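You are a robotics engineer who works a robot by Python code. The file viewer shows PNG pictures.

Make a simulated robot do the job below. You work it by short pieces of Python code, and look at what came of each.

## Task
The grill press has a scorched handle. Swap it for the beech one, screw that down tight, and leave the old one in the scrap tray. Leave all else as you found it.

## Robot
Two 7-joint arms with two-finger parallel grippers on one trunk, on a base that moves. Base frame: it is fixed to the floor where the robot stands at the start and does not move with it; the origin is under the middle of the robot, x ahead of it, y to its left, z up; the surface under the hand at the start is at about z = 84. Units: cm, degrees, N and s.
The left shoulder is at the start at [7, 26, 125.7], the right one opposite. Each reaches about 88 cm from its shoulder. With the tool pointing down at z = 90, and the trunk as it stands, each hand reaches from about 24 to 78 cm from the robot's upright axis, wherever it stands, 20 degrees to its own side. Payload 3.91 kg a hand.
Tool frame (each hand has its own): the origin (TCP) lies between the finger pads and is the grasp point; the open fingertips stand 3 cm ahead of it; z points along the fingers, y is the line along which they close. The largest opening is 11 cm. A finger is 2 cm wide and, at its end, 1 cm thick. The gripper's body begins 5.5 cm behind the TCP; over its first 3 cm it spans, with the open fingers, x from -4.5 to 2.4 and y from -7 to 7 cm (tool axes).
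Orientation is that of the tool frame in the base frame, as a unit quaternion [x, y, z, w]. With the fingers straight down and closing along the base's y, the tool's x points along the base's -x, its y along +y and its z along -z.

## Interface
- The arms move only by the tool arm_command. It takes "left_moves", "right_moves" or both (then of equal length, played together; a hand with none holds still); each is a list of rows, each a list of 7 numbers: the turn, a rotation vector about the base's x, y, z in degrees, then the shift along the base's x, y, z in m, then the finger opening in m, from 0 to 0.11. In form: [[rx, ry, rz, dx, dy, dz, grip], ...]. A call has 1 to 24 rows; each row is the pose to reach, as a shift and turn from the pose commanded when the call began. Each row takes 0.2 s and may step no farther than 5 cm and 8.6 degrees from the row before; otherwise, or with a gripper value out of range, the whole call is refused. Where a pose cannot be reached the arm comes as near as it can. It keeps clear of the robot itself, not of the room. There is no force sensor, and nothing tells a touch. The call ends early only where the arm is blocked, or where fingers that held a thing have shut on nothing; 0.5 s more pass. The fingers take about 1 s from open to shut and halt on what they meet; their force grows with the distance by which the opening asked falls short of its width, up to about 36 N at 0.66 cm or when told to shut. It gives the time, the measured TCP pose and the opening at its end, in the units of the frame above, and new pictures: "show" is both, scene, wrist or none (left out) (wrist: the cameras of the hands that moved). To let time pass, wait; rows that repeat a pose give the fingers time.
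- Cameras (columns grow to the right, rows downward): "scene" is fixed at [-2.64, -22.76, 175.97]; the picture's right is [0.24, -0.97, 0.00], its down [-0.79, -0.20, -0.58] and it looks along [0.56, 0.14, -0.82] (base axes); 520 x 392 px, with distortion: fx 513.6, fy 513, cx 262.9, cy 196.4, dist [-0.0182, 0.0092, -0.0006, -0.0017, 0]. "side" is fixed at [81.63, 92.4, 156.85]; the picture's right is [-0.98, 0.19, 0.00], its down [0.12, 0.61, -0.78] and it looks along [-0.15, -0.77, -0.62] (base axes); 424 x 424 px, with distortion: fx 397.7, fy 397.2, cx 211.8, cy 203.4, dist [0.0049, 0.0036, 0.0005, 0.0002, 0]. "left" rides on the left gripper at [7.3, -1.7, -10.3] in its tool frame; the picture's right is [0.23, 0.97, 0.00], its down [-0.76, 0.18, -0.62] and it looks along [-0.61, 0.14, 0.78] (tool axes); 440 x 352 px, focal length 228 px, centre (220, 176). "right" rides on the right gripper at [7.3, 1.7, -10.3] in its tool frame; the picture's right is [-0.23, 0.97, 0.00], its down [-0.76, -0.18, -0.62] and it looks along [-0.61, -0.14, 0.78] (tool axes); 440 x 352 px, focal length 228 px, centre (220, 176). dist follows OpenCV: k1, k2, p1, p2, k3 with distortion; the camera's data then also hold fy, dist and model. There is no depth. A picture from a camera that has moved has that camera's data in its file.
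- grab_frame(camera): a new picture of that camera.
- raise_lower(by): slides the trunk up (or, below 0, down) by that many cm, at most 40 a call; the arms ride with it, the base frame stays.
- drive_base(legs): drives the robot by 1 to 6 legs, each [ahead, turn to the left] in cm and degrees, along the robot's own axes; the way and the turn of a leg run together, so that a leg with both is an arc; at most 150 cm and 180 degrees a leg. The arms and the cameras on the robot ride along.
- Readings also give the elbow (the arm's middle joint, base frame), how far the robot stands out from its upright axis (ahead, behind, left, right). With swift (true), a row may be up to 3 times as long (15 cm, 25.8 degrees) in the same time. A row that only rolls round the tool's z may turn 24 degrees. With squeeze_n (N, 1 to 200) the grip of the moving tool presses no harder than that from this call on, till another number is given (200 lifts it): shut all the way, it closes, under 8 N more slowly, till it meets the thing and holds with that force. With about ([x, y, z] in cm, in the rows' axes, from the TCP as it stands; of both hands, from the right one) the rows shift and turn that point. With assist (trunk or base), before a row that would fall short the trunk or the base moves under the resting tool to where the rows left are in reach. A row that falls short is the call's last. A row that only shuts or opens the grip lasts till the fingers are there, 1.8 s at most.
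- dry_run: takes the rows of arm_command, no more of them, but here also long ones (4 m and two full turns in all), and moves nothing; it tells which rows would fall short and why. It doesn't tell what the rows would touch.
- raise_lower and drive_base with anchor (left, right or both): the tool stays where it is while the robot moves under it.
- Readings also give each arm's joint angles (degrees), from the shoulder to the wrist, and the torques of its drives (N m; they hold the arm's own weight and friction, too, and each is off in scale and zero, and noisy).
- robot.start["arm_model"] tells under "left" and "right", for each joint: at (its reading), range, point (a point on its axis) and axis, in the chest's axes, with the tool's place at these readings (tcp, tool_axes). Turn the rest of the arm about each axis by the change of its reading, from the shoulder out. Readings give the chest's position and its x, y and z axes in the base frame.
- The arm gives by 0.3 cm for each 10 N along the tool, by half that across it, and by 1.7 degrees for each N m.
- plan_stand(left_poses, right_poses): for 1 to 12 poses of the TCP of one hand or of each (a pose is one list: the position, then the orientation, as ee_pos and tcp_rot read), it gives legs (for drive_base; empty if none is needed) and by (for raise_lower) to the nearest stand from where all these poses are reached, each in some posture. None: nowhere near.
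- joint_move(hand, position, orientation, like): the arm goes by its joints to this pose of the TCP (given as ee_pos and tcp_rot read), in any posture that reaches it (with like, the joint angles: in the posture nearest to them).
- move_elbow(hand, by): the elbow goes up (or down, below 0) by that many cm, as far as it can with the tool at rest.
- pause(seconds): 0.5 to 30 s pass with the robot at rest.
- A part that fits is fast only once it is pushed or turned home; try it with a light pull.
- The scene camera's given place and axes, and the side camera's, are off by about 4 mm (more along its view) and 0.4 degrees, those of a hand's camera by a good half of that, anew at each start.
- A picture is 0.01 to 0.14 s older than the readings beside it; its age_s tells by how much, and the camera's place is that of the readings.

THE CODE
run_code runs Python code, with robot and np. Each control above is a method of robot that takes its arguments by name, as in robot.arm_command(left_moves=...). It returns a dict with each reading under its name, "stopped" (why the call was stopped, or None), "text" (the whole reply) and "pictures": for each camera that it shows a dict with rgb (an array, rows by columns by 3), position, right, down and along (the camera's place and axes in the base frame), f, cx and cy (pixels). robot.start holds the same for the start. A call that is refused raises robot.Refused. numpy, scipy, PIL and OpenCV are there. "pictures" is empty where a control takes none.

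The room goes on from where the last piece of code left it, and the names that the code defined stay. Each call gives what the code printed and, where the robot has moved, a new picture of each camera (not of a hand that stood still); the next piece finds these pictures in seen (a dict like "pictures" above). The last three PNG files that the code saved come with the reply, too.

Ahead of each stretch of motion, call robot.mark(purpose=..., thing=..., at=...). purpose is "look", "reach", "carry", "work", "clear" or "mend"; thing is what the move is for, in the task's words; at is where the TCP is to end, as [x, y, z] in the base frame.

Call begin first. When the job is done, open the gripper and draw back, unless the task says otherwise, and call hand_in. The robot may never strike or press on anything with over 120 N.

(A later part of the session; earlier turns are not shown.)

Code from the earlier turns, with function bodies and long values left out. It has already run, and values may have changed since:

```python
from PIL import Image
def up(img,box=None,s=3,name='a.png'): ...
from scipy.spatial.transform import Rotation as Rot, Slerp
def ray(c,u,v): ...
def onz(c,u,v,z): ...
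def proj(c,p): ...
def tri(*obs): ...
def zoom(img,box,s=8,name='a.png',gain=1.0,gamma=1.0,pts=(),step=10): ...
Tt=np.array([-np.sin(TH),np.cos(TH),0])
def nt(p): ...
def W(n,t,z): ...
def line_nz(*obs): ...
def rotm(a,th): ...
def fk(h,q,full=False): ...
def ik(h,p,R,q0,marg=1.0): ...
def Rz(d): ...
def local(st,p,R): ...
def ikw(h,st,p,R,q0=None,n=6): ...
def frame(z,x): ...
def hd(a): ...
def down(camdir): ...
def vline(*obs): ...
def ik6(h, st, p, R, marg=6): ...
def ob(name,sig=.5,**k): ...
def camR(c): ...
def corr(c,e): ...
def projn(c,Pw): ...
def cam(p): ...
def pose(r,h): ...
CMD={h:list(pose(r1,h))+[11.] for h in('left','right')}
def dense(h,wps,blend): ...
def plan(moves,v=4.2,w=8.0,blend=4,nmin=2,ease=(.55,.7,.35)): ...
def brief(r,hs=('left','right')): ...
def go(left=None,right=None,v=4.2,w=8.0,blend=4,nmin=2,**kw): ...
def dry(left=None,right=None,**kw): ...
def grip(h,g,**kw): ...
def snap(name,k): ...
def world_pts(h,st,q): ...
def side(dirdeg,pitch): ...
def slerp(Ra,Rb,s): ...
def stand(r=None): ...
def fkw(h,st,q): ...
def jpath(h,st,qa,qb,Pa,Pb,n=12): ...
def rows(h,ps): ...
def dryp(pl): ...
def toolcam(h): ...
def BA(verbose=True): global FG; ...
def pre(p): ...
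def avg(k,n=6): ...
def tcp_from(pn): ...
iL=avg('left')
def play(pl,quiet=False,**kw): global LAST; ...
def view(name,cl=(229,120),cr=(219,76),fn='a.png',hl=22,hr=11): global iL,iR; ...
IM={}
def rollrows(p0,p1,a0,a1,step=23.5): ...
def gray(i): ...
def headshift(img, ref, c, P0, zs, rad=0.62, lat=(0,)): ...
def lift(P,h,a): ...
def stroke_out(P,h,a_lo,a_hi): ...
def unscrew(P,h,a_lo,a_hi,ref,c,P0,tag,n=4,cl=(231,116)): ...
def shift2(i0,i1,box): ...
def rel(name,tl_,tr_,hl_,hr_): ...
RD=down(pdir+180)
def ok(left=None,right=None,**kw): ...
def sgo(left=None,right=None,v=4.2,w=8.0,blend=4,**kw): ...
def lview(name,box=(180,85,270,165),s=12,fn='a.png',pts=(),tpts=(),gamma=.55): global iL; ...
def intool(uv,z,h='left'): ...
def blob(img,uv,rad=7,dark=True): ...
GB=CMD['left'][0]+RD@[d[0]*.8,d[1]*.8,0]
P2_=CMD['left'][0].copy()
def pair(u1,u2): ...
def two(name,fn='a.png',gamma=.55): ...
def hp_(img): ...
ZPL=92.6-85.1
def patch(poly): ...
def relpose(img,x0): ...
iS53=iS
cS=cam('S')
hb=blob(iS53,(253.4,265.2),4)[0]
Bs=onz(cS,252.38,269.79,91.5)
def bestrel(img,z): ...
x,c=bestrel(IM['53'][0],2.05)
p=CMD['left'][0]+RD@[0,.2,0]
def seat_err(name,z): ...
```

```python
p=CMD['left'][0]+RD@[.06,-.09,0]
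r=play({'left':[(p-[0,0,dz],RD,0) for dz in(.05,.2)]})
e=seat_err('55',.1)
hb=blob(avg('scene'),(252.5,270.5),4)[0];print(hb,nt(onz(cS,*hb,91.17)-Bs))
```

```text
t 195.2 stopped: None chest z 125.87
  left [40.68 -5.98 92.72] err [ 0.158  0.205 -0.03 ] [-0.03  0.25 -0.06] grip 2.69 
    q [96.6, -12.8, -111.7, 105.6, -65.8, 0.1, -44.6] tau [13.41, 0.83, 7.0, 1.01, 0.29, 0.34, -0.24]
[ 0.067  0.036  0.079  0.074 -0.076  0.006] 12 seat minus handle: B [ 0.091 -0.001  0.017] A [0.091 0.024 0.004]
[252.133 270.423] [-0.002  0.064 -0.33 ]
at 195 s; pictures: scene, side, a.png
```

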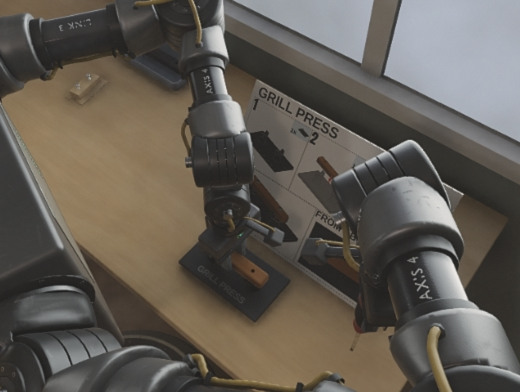

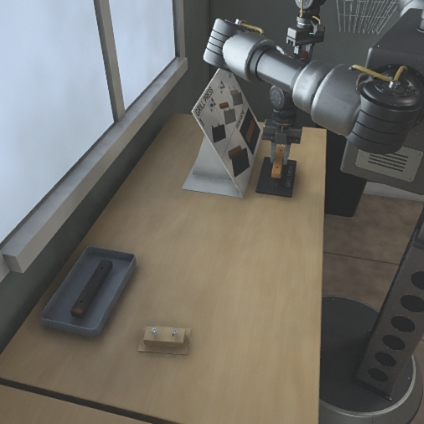

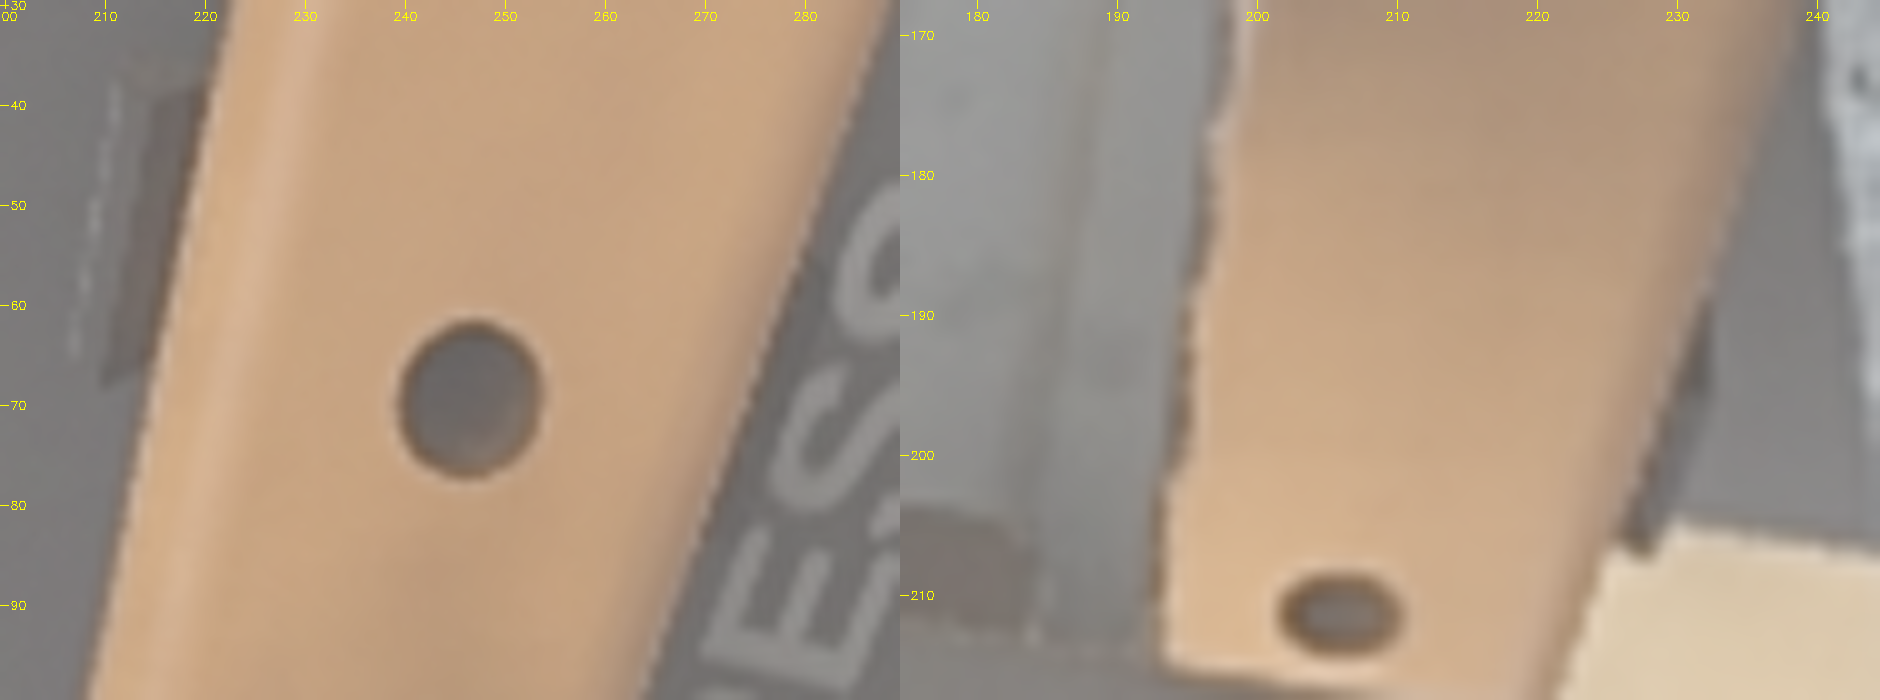

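```python
p=CMD['left'][0]+RD@[.075,.0,0]
r=play({'left':[(p,RD,0)]})
e=seat_err('56',.1)
hb=blob(avg('scene'),(252.5,270.5),4)[0];print(hb,nt(onz(cS,*hb,91.17)-Bs))
```

```text
t 195.5 stopped: None chest z 125.87
  left [40.67 -5.99 92.72] err [ 0.18   0.263 -0.03 ] [-0.12  0.19 -0.06] grip 2.69 
    q [96.6, -12.8, -111.7, 105.7, -65.8, 0.1, -44.6] tau [13.31, 1.23, 7.25, 1.31, 0.28, 0.42, -0.17]
[ 0.039  0.007  0.08  -0.035 -0.006 -0.054] 13 seat minus handle: B [ 0.065 -0.032  0.013] A [0.065 0.002 0.012]
[252.118 270.498] [-0.016  0.056 -0.33 ]
at 196 s; pictures: scene, side, a.png
```

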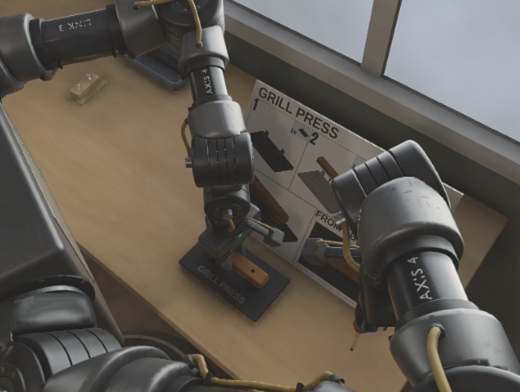

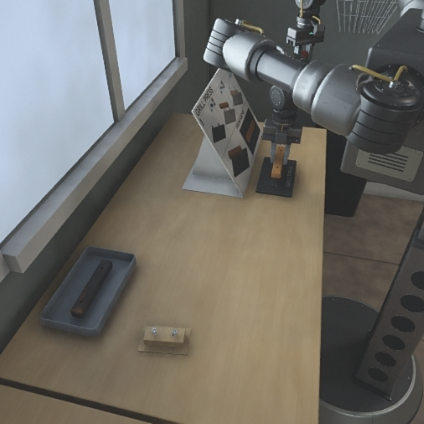

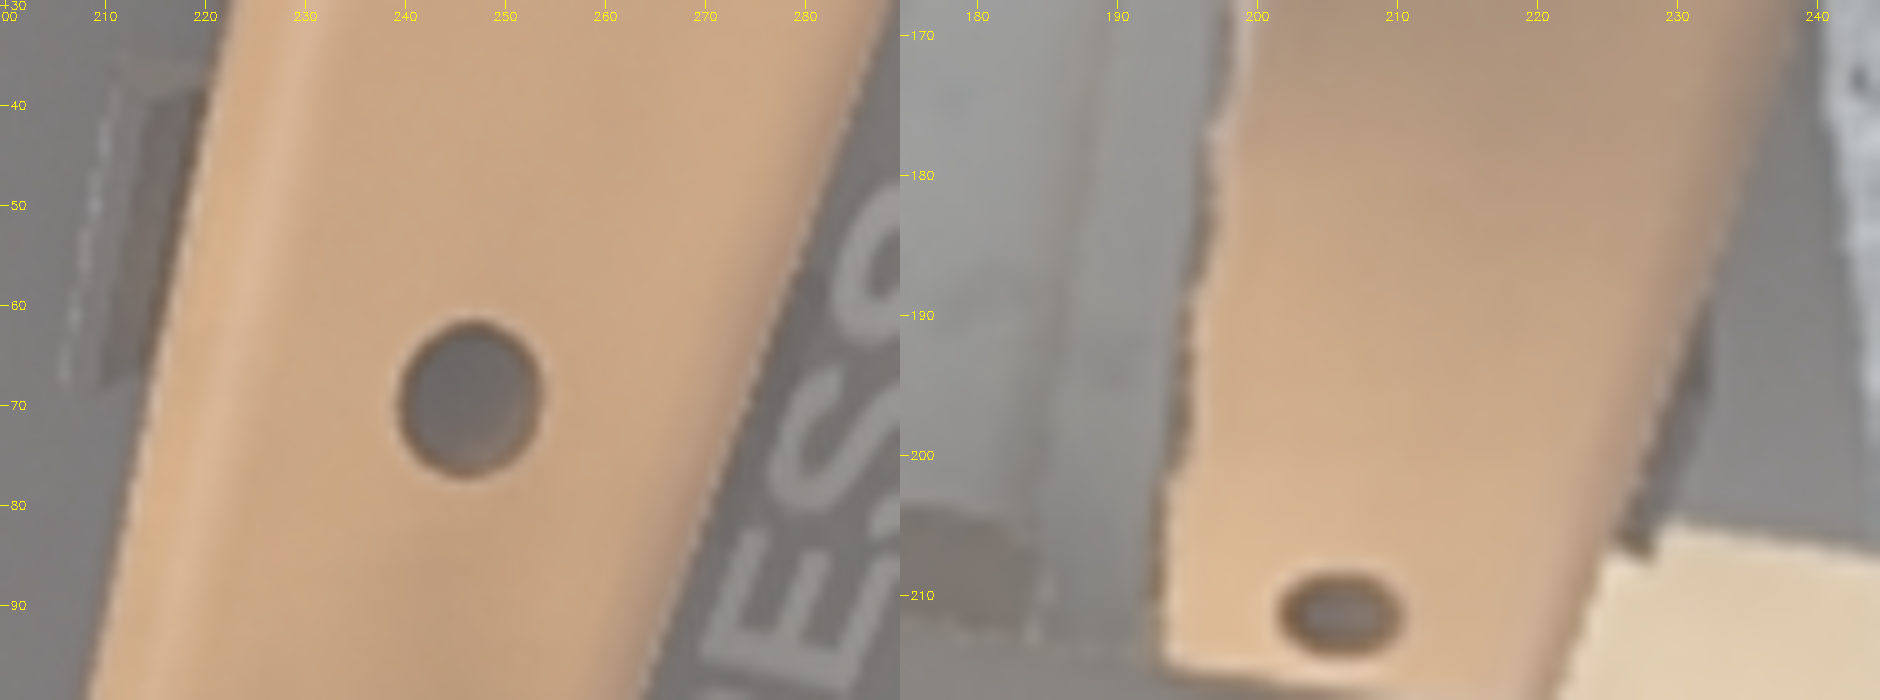

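```python
p=CMD['left'][0]+RD@[.01,.0,-.08]
r=play({'left':[(p,RD,0)]})
e=seat_err('57',.1)
hb=blob(avg('scene'),(252.5,270.5),4)[0];print(hb,nt(onz(cS,*hb,91.17)-Bs))
```

```text
t 196.0 stopped: None chest z 125.87
  left [40.55 -5.95 92.87] err [0.064 0.312 0.04 ] [-0.18  0.29 -0.06] grip 2.69 
    q [96.8, -12.9, -111.5, 105.7, -65.8, 0.2, -44.4] tau [13.68, 1.45, 7.5, 1.37, 0.11, 0.6, -0.16]
[-0.048 -0.045  0.228  0.079 -0.069 -0.007] 8 seat minus handle: B [-0.022 -0.083  0.166] A [-0.022 -0.054  0.154]
[252.223 270.592] [-0.019  0.029 -0.33 ]
at 196 s; pictures: scene, side, a.png
```

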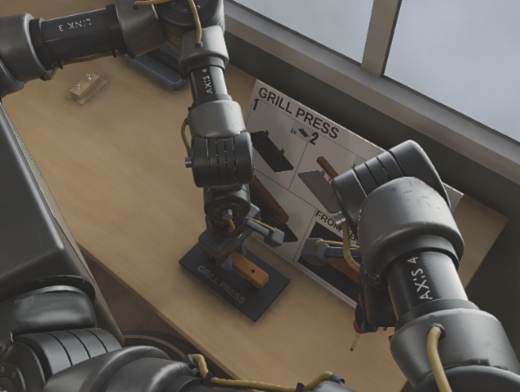

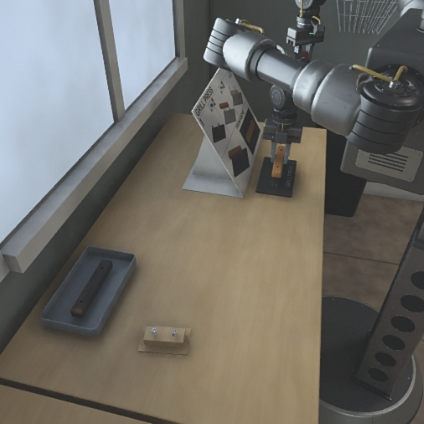

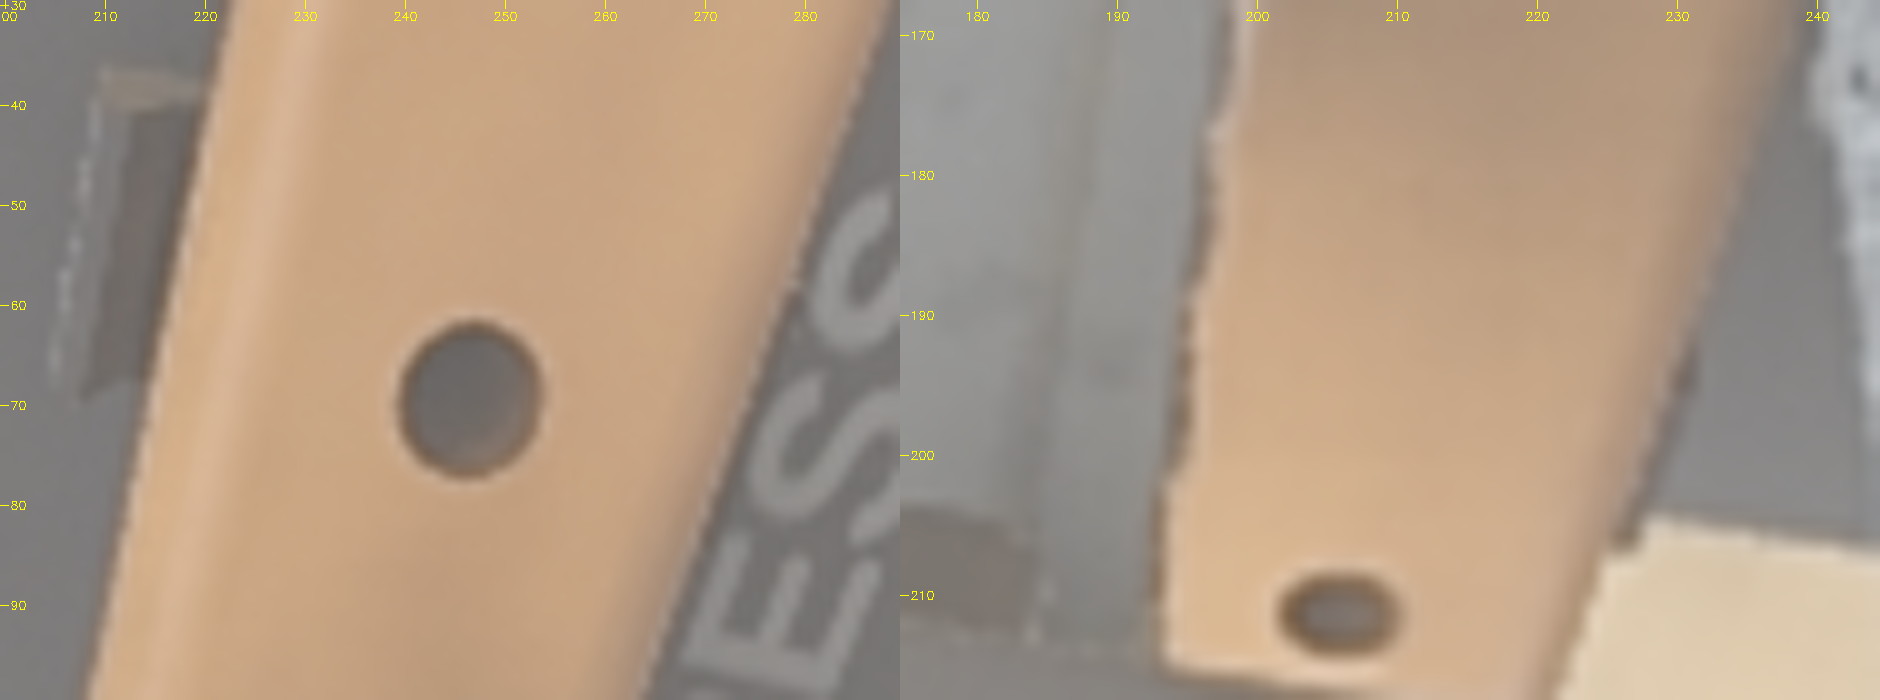

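```python
p=CMD['left'][0]+RD@[0,-.025,.12]
r=play({'left':[(p,RD,0)]})
e=seat_err('58',.1)
if np.abs(e[:2]).max()<.075:
    robot.mark(purpose='clear',thing='beech handle',at=list(map(float,p+[0,0,5])))
    grip('left',4.4)
    e=seat_err('59',.1)
hb=blob(avg('scene'),(252.5,270.5),4)[0];print(hb,nt(onz(cS,*hb,91.17)-Bs))
```

```text
t 196.5 stopped: None chest z 125.87
  left [40.57 -6.07 92.75] err [0.062 0.203 0.04 ] [-0.18  0.29 -0.06] grip 2.69 
    q [96.6, -12.9, -111.6, 105.5, -65.8, 0.1, -44.6] tau [13.0, 0.87, 6.94, 0.84, 0.34, 0.36, -0.25]
[-0.093 -0.032  0.108  0.1   -0.001  0.008] 14 seat minus handle: B [-0.067 -0.07   0.04 ] A [-0.067 -0.044  0.04 ]
t 197.3 stopped: None chest z 125.87
  left [40.55 -6.05 92.71] err [0.042 0.223 0.   ] [-0.03  0.25 -0.06] grip 4.4 
    q [96.6, -13.0, -111.6, 105.4, -65.8, 0.2, -44.6] tau [12.84, 0.95, 7.18, 1.1, 0.27, 0.51, -0.22]
[-0.086 -0.064  0.044  0.074  0.109  0.093] 48 seat minus handle: B [-0.05  -0.083 -0.022] A [-0.05  -0.075 -0.003]
[252.584 271.171] [-0.069 -0.098 -0.33 ]
at 197 s; pictures: scene, left, side, a.png
```

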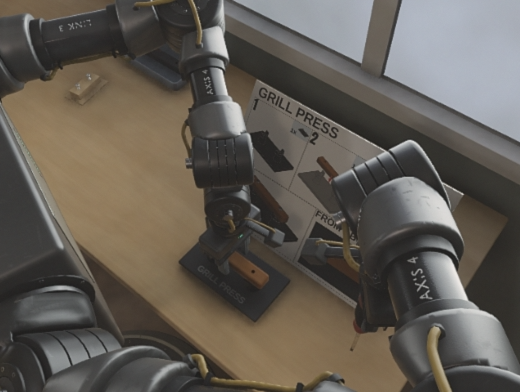

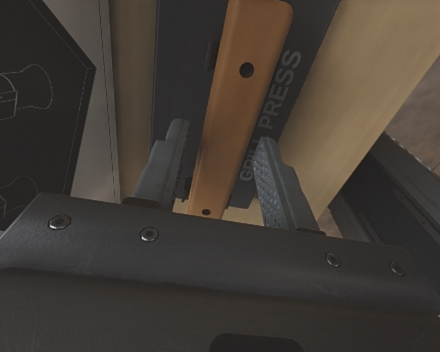

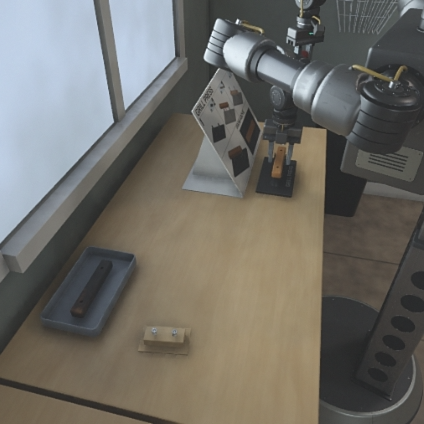

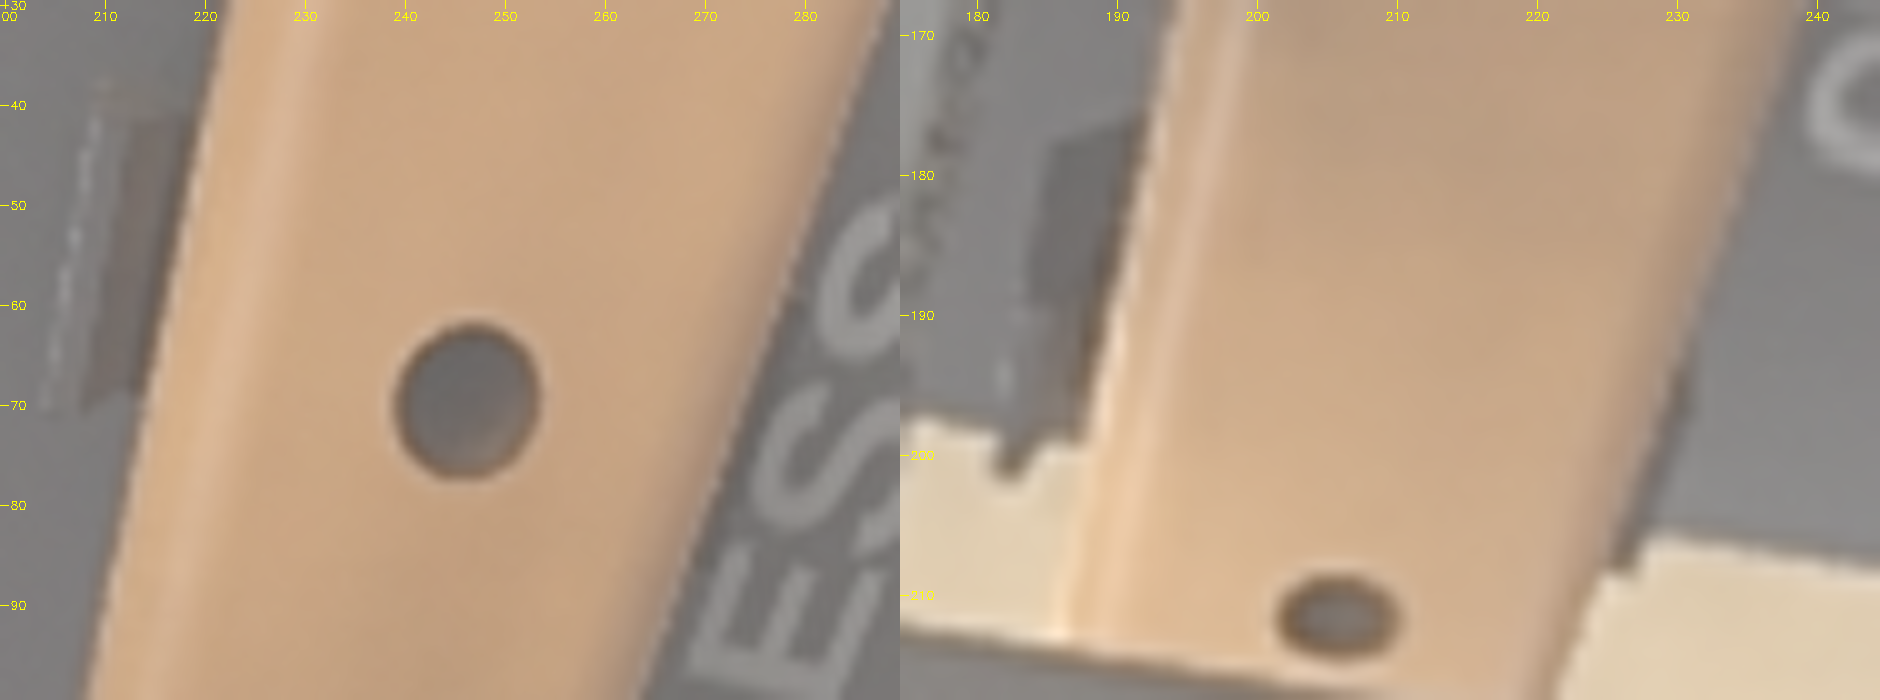

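```python
def try_go(fn,**kw):
    for via,bl in[(W(56,40,99),8),(W(56,40,99),6),(W(54,44,98.5),8),(W(57,39,99),8),(W(55,41,98),7),(W(57,42,98),10)]:
        wp=fn(via)
        if ok(left=wp,blend=bl): return go(left=wp,blend=bl,**kw)
    raise RuntimeError('no path; nothing moved')
robot.mark(purpose='reach',thing='screw',at=list(map(float,P2_)))
p=CMD['left'][0].copy()
r=try_go(lambda via:[(p+[0,0,5],None,4.4),(W(42,19,98),None,4),(via,None,3.2),(P2_+[0,0,6],None,2.6),(P2_+[0,0,1.5],None,2.6)])
lview('60');
```

```text
20 rows: left hand would fall short: row 17, 18 (row 17: joint 3, 5 at its end (1 is at the shoulder); short by 0.9 cm and 0.0 degrees; another posture of the arm reaches the last pose; with assist the robot looks for a place from which the rows are in reach)
20 rows: left hand would fall short: row 17, 18, 19 (row 17: joint 3, 5 at its end (1 is at the shoulder); short by 1.0 cm and 0.0 degrees; another posture of the arm reaches the last pose; with assist the robot looks for a place from which the rows are in reach)
20 rows: left hand would fall short: row 17, 18 (row 17: joint 3, 5 at its end (1 is at the shoulder); short by 1.4 cm and 0.0 degrees; another posture of the arm reaches the last pose; with assist the robot looks for a place from which the rows are in reach)
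20 rows: left hand would fall short: row 17, 18 (row 17: joint 3, 5 at its end (1 is at the shoulder); short by 0.7 cm and 0.0 degrees; another posture of the arm reaches the last pose; with assist the robot looks for a place from which the rows are in reach)
20 rows: left hand would fall short: row 17, 18 (row 17: joint 3, 5 at its end (1 is at the shoulder); short by 1.0 cm and 0.0 degrees; another posture of the arm reaches the last pose; with assist the robot looks for a place from which the rows are in reach)
20 rows: left hand would fall short: row 17 (row 17: joint 5 at its end (1 is at the shoulder); short by 0.4 cm and 0.0 degrees; another posture of the arm reaches the last pose; with assist the robot looks for a place from which the rows are in reach)
Traceback (most recent call last):
  File "code70", line 9, in <module>
    r=try_go(lambda via:[(p+[0,0,5],None,4.4),(W(42,19,98),None,4),(via,None,3.2),(P2_+[0,0,6],None,2.6),(P2_+[0,0,1.5],None,2.6)])
  File "code70", line 6, in try_go
    raise RuntimeError('no path; nothing moved')
RuntimeError: no path; nothing moved
at 197 s; pictures: scene, side
```

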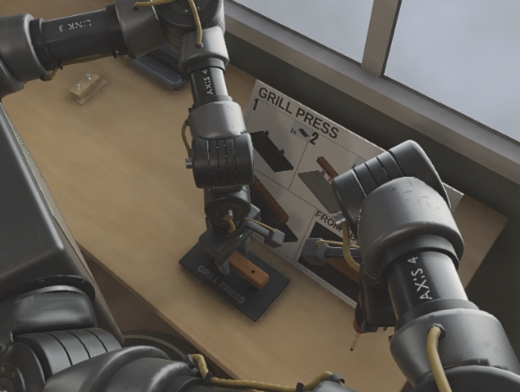

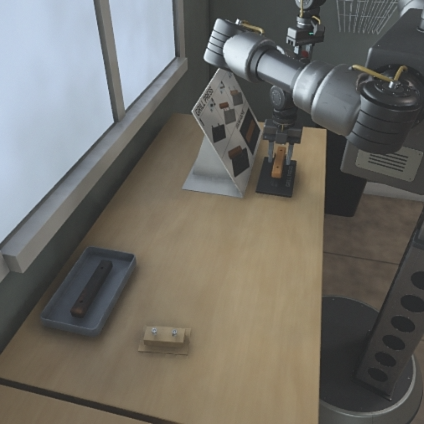

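```python
r=try_go(lambda via:[(p+[0,0,5],None,4.4),(W(42,19,98),None,4),(via-[0,0,1.5],None,3.2),(P2_+[0,0,3.6]-2*Tt,None,2.6),(P2_+[0,0,1.5],None,2.6)])
lview('60');
```

```text
19 rows: every row is in reach
t 201.6 stopped: None chest z 126.04
  left [79.98 45.94 91.37] err [-0.021  0.244  0.07 ] [-0.25 -0.03  0.3 ] grip 2.6 
    q [105.0, 94.6, -121.4, 110.8, -74.8, -6.8, -146.0] tau [4.14, -6.07, 7.24, 1.96, 0.16, 0.42, -0.15]
at 202 s; pictures: scene, left, side, a.png
```

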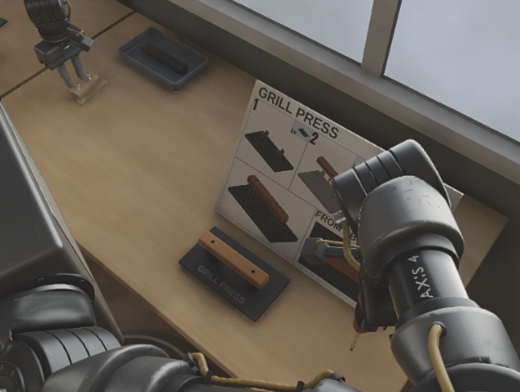

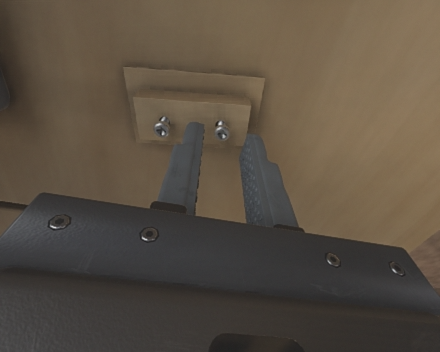

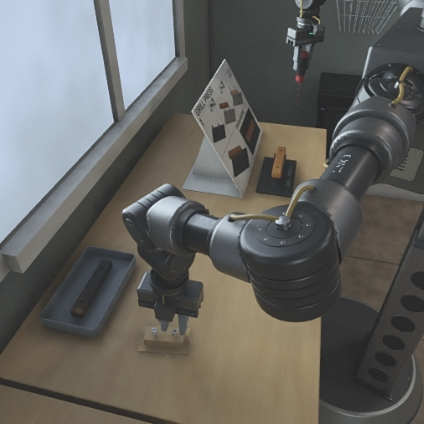

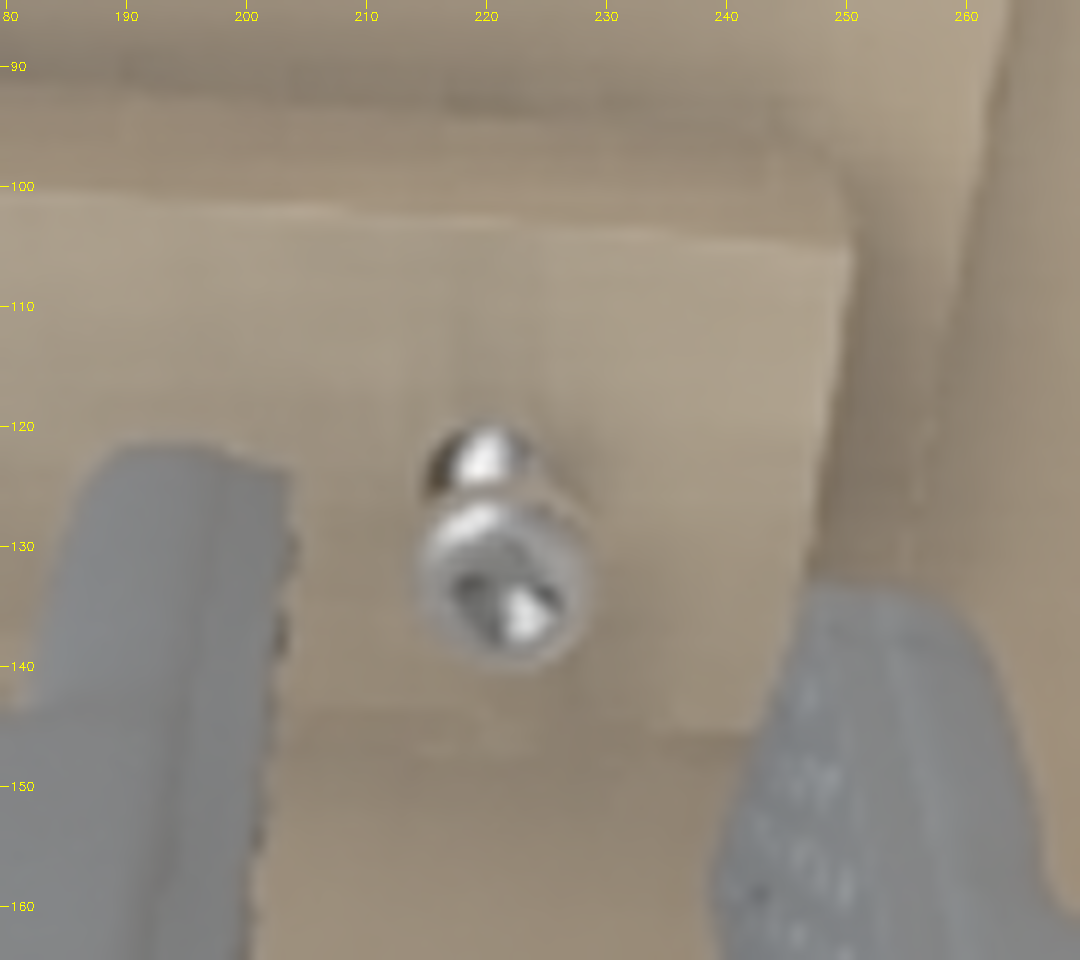

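```python
iS=avg('scene');As=onz(cS,212.14,239.94,91.5)
def scene_holes():
    iS=avg('scene');print('A',nt(onz(cS,*blob(iS,(212.5,241),4)[0],91.17)-As),'B',nt(onz(cS,*blob(iS,(252.5,271),4)[0],91.17)-Bs))
scene_holes()
d=intool((221.7,133.2),3.92);print(d)
G=CMD['left'][0]+RD@[d[0]*.7,d[1]*.7-.04,0];G[2]=89.92
r=go(left=[(G,RD,2.2)],v=1.2)
r=grip('left',0,squeeze_n=15)
a=lview('61',box=(195,110,255,170),fn=None)
robot.mark(purpose='carry',thing='screw',at=list(map(float,GB)))
assert .8<r['left_grip_width']<1.4
r=play({'left':[(G+[0,0,dz],RD,0) for dz in(.3,.9,1.7,2.6,3.0)]})
b=lview('62',box=(195,100,255,160),fn=None)
Image.fromarray(np.hstack([a,b])).save('b.png')
r=try_go(lambda via:[(via-[0,0,.5],None),(W(41,17,99),None),(np.r_[GB[:2],98.6]+1.5*Tt,None),(np.r_[GB[:2],97.6],None)])
lview('63',box=(195,100,255,160),s=16);
```

```text
A [-0.145 -0.077 -0.33 ] B [-0.096 -0.099 -0.33 ]
[ 0.108 -0.053  3.92 ]
t 202.4 stopped: None chest z 126.04
  left [80.01 45.74 90.  ] err [-0.029  0.146  0.08 ] [-0.25 -0.03  0.3 ] grip 2.23 
    q [103.1, 93.5, -123.2, 109.9, -71.1, -7.4, -146.1] tau [3.85, -5.75, 7.11, 2.22, 0.27, 0.42, -0.15]
t 203.6 stopped: None chest z 126.04
  left [80.05 45.71 89.98] err [0.011 0.116 0.06 ] [-0.25 -0.03  0.3 ] grip 1.03 
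    q [103.1, 93.4, -123.2, 109.8, -71.0, -7.3, -146.1] tau [3.89, -6.33, 7.28, 1.91, 0.26, 0.51, -0.18]
t 205.2 stopped: None chest z 126.04
  left [80.07 45.63 92.97] err [0.031 0.036 0.05 ] [-0.25 -0.03  0.3 ] grip 1.03 
    q [105.3, 94.8, -117.9, 111.7, -78.4, -5.8, -145.0] tau [4.15, -7.08, 7.36, 1.7, 0.14, 0.61, -0.17]
19 rows: every row is in reach
t 209.4 stopped: None chest z 125.97
  left [ 38.43 -10.72  97.61] err [-0.128  0.007  0.01 ] [-0.1  -0.06  0.3 ] grip 1.03 
    q [101.2, -17.9, -106.3, 96.1, -69.2, 8.4, -47.5] tau [13.07, 2.61, 7.41, 0.53, 0.35, 0.37, -0.15]
at 209 s; pictures: scene, left, side, b.png, a.png
```

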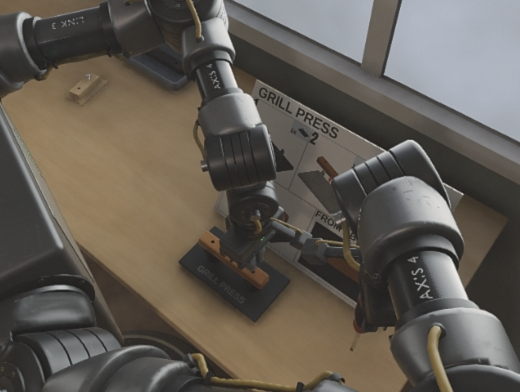

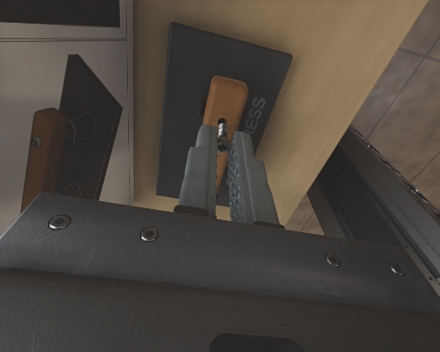

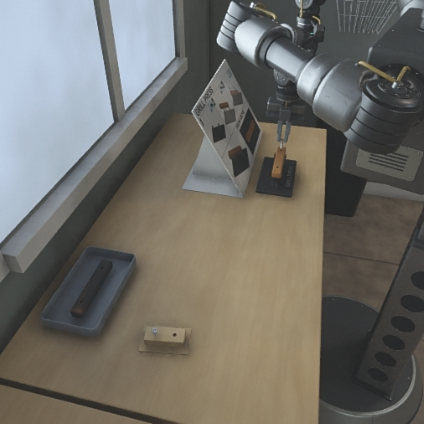

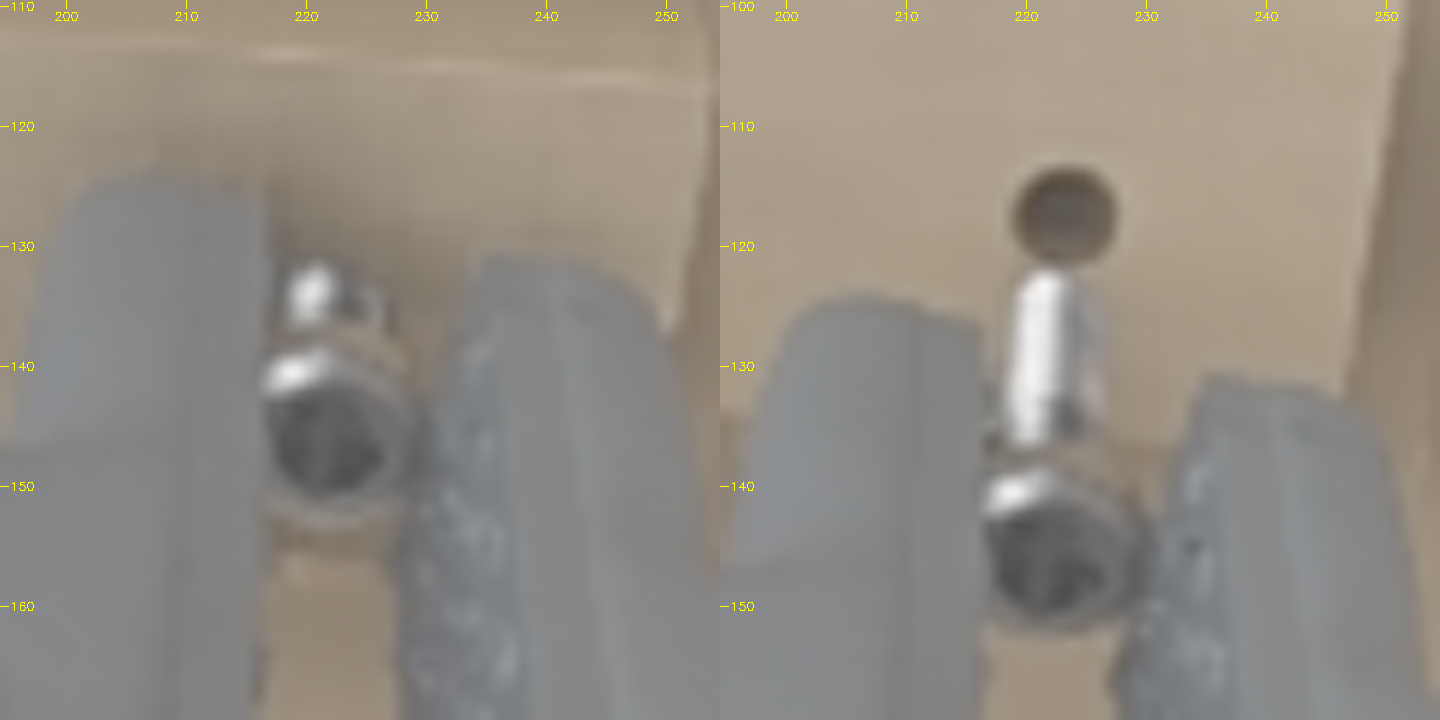

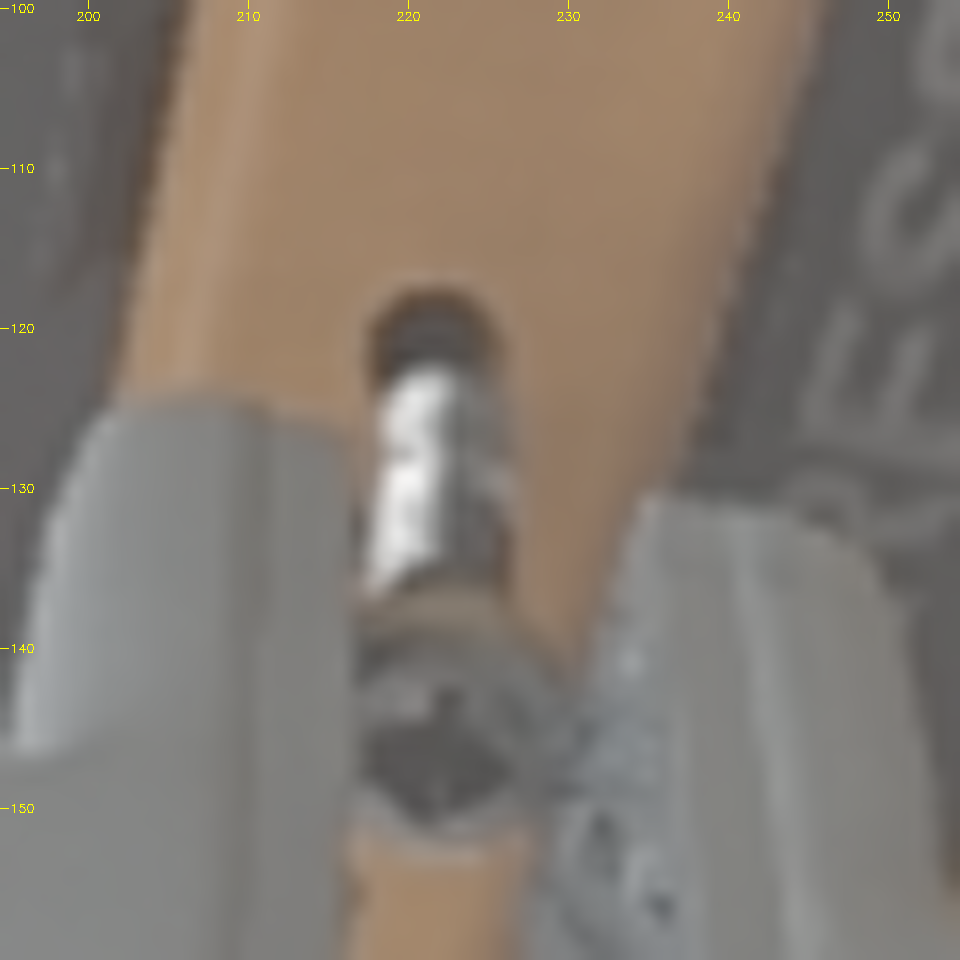

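```python
ST_=intool((222.3,125.7),5.35);dd=intool((221.7,121.4),6.38)-ST_;print(ST_,dd)
p=CMD['left'][0]+RD@[dd[0]*.9,dd[1]*.9,.72]
r=play({'left':[(p+[0,0,.3],RD,0),(p,RD,0)]})
lview('64',box=(195,100,255,160),s=16);
```

```text
[-0.022  0.033  5.35 ] [-0.149 -0.003  1.03 ]
t 210.2 stopped: None chest z 125.96
  left [ 38.62 -10.7   96.68] err [ 0.003 -0.093 -0.2  ] [-0.25 -0.03  0.3 ] grip 1.03 
    q [100.4, -17.7, -107.0, 96.2, -68.9, 7.5, -47.7] tau [12.98, 1.64, 7.2, 0.28, 0.3, 0.38, -0.16]
at 210 s; pictures: scene, left, side, a.png
```

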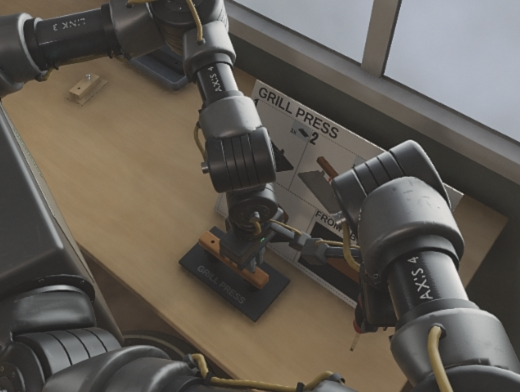

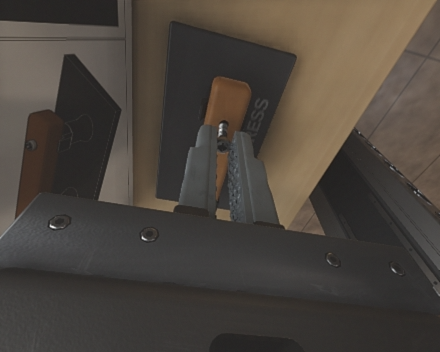

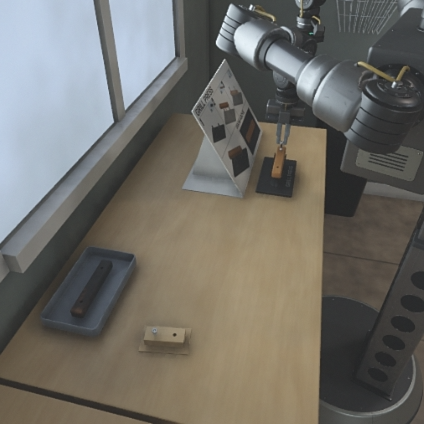

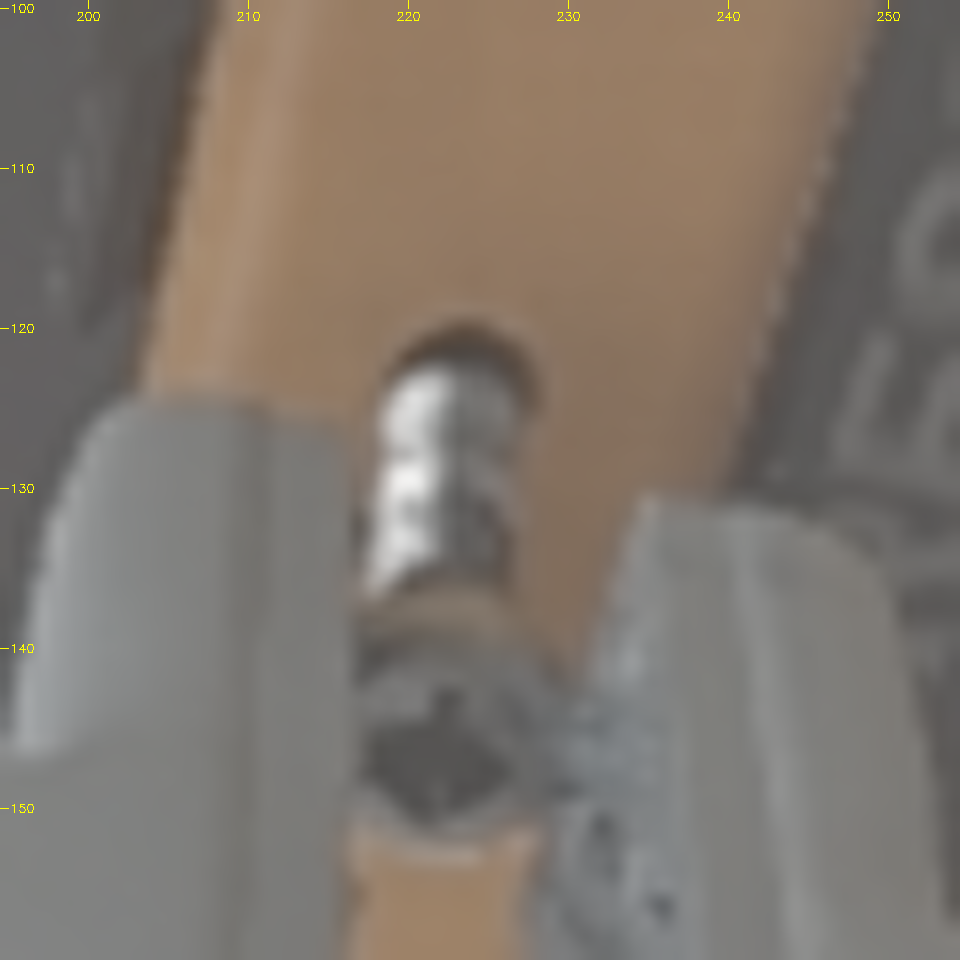

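```python
dd=intool((223.4,123.9),5.55)-ST_;print(dd)
p=CMD['left'][0]+RD@[dd[0]*.5,dd[1]*.5,0]
r=play({'left':[(p-[0,0,dz],RD,0) for dz in(.1,.35,.65)]})
lview('65',box=(195,100,255,160),s=16);print(shift2(IM['64'][0],iL,(216,138,230,153)))
Image.fromarray(np.hstack([zoom(IM[k][0],(130,0,320,220),5,None,gamma=.6,gain=1.5) for k in('41','65')])).save('b.png')
```

```text
[0.064 0.07  0.2  ]
t 211.1 stopped: None chest z 125.96
  left [ 38.45 -10.56  96.45] err [-0.122  0.062  0.22 ] [-0.25 -0.03  0.3 ] grip 1.03 
    q [99.9, -17.9, -107.5, 96.0, -68.6, 7.0, -47.8] tau [12.83, 2.53, 7.07, 0.55, 0.29, 0.34, -0.15]
[0.009 0.001]
at 211 s; pictures: scene, left, side, a.png, b.png
```

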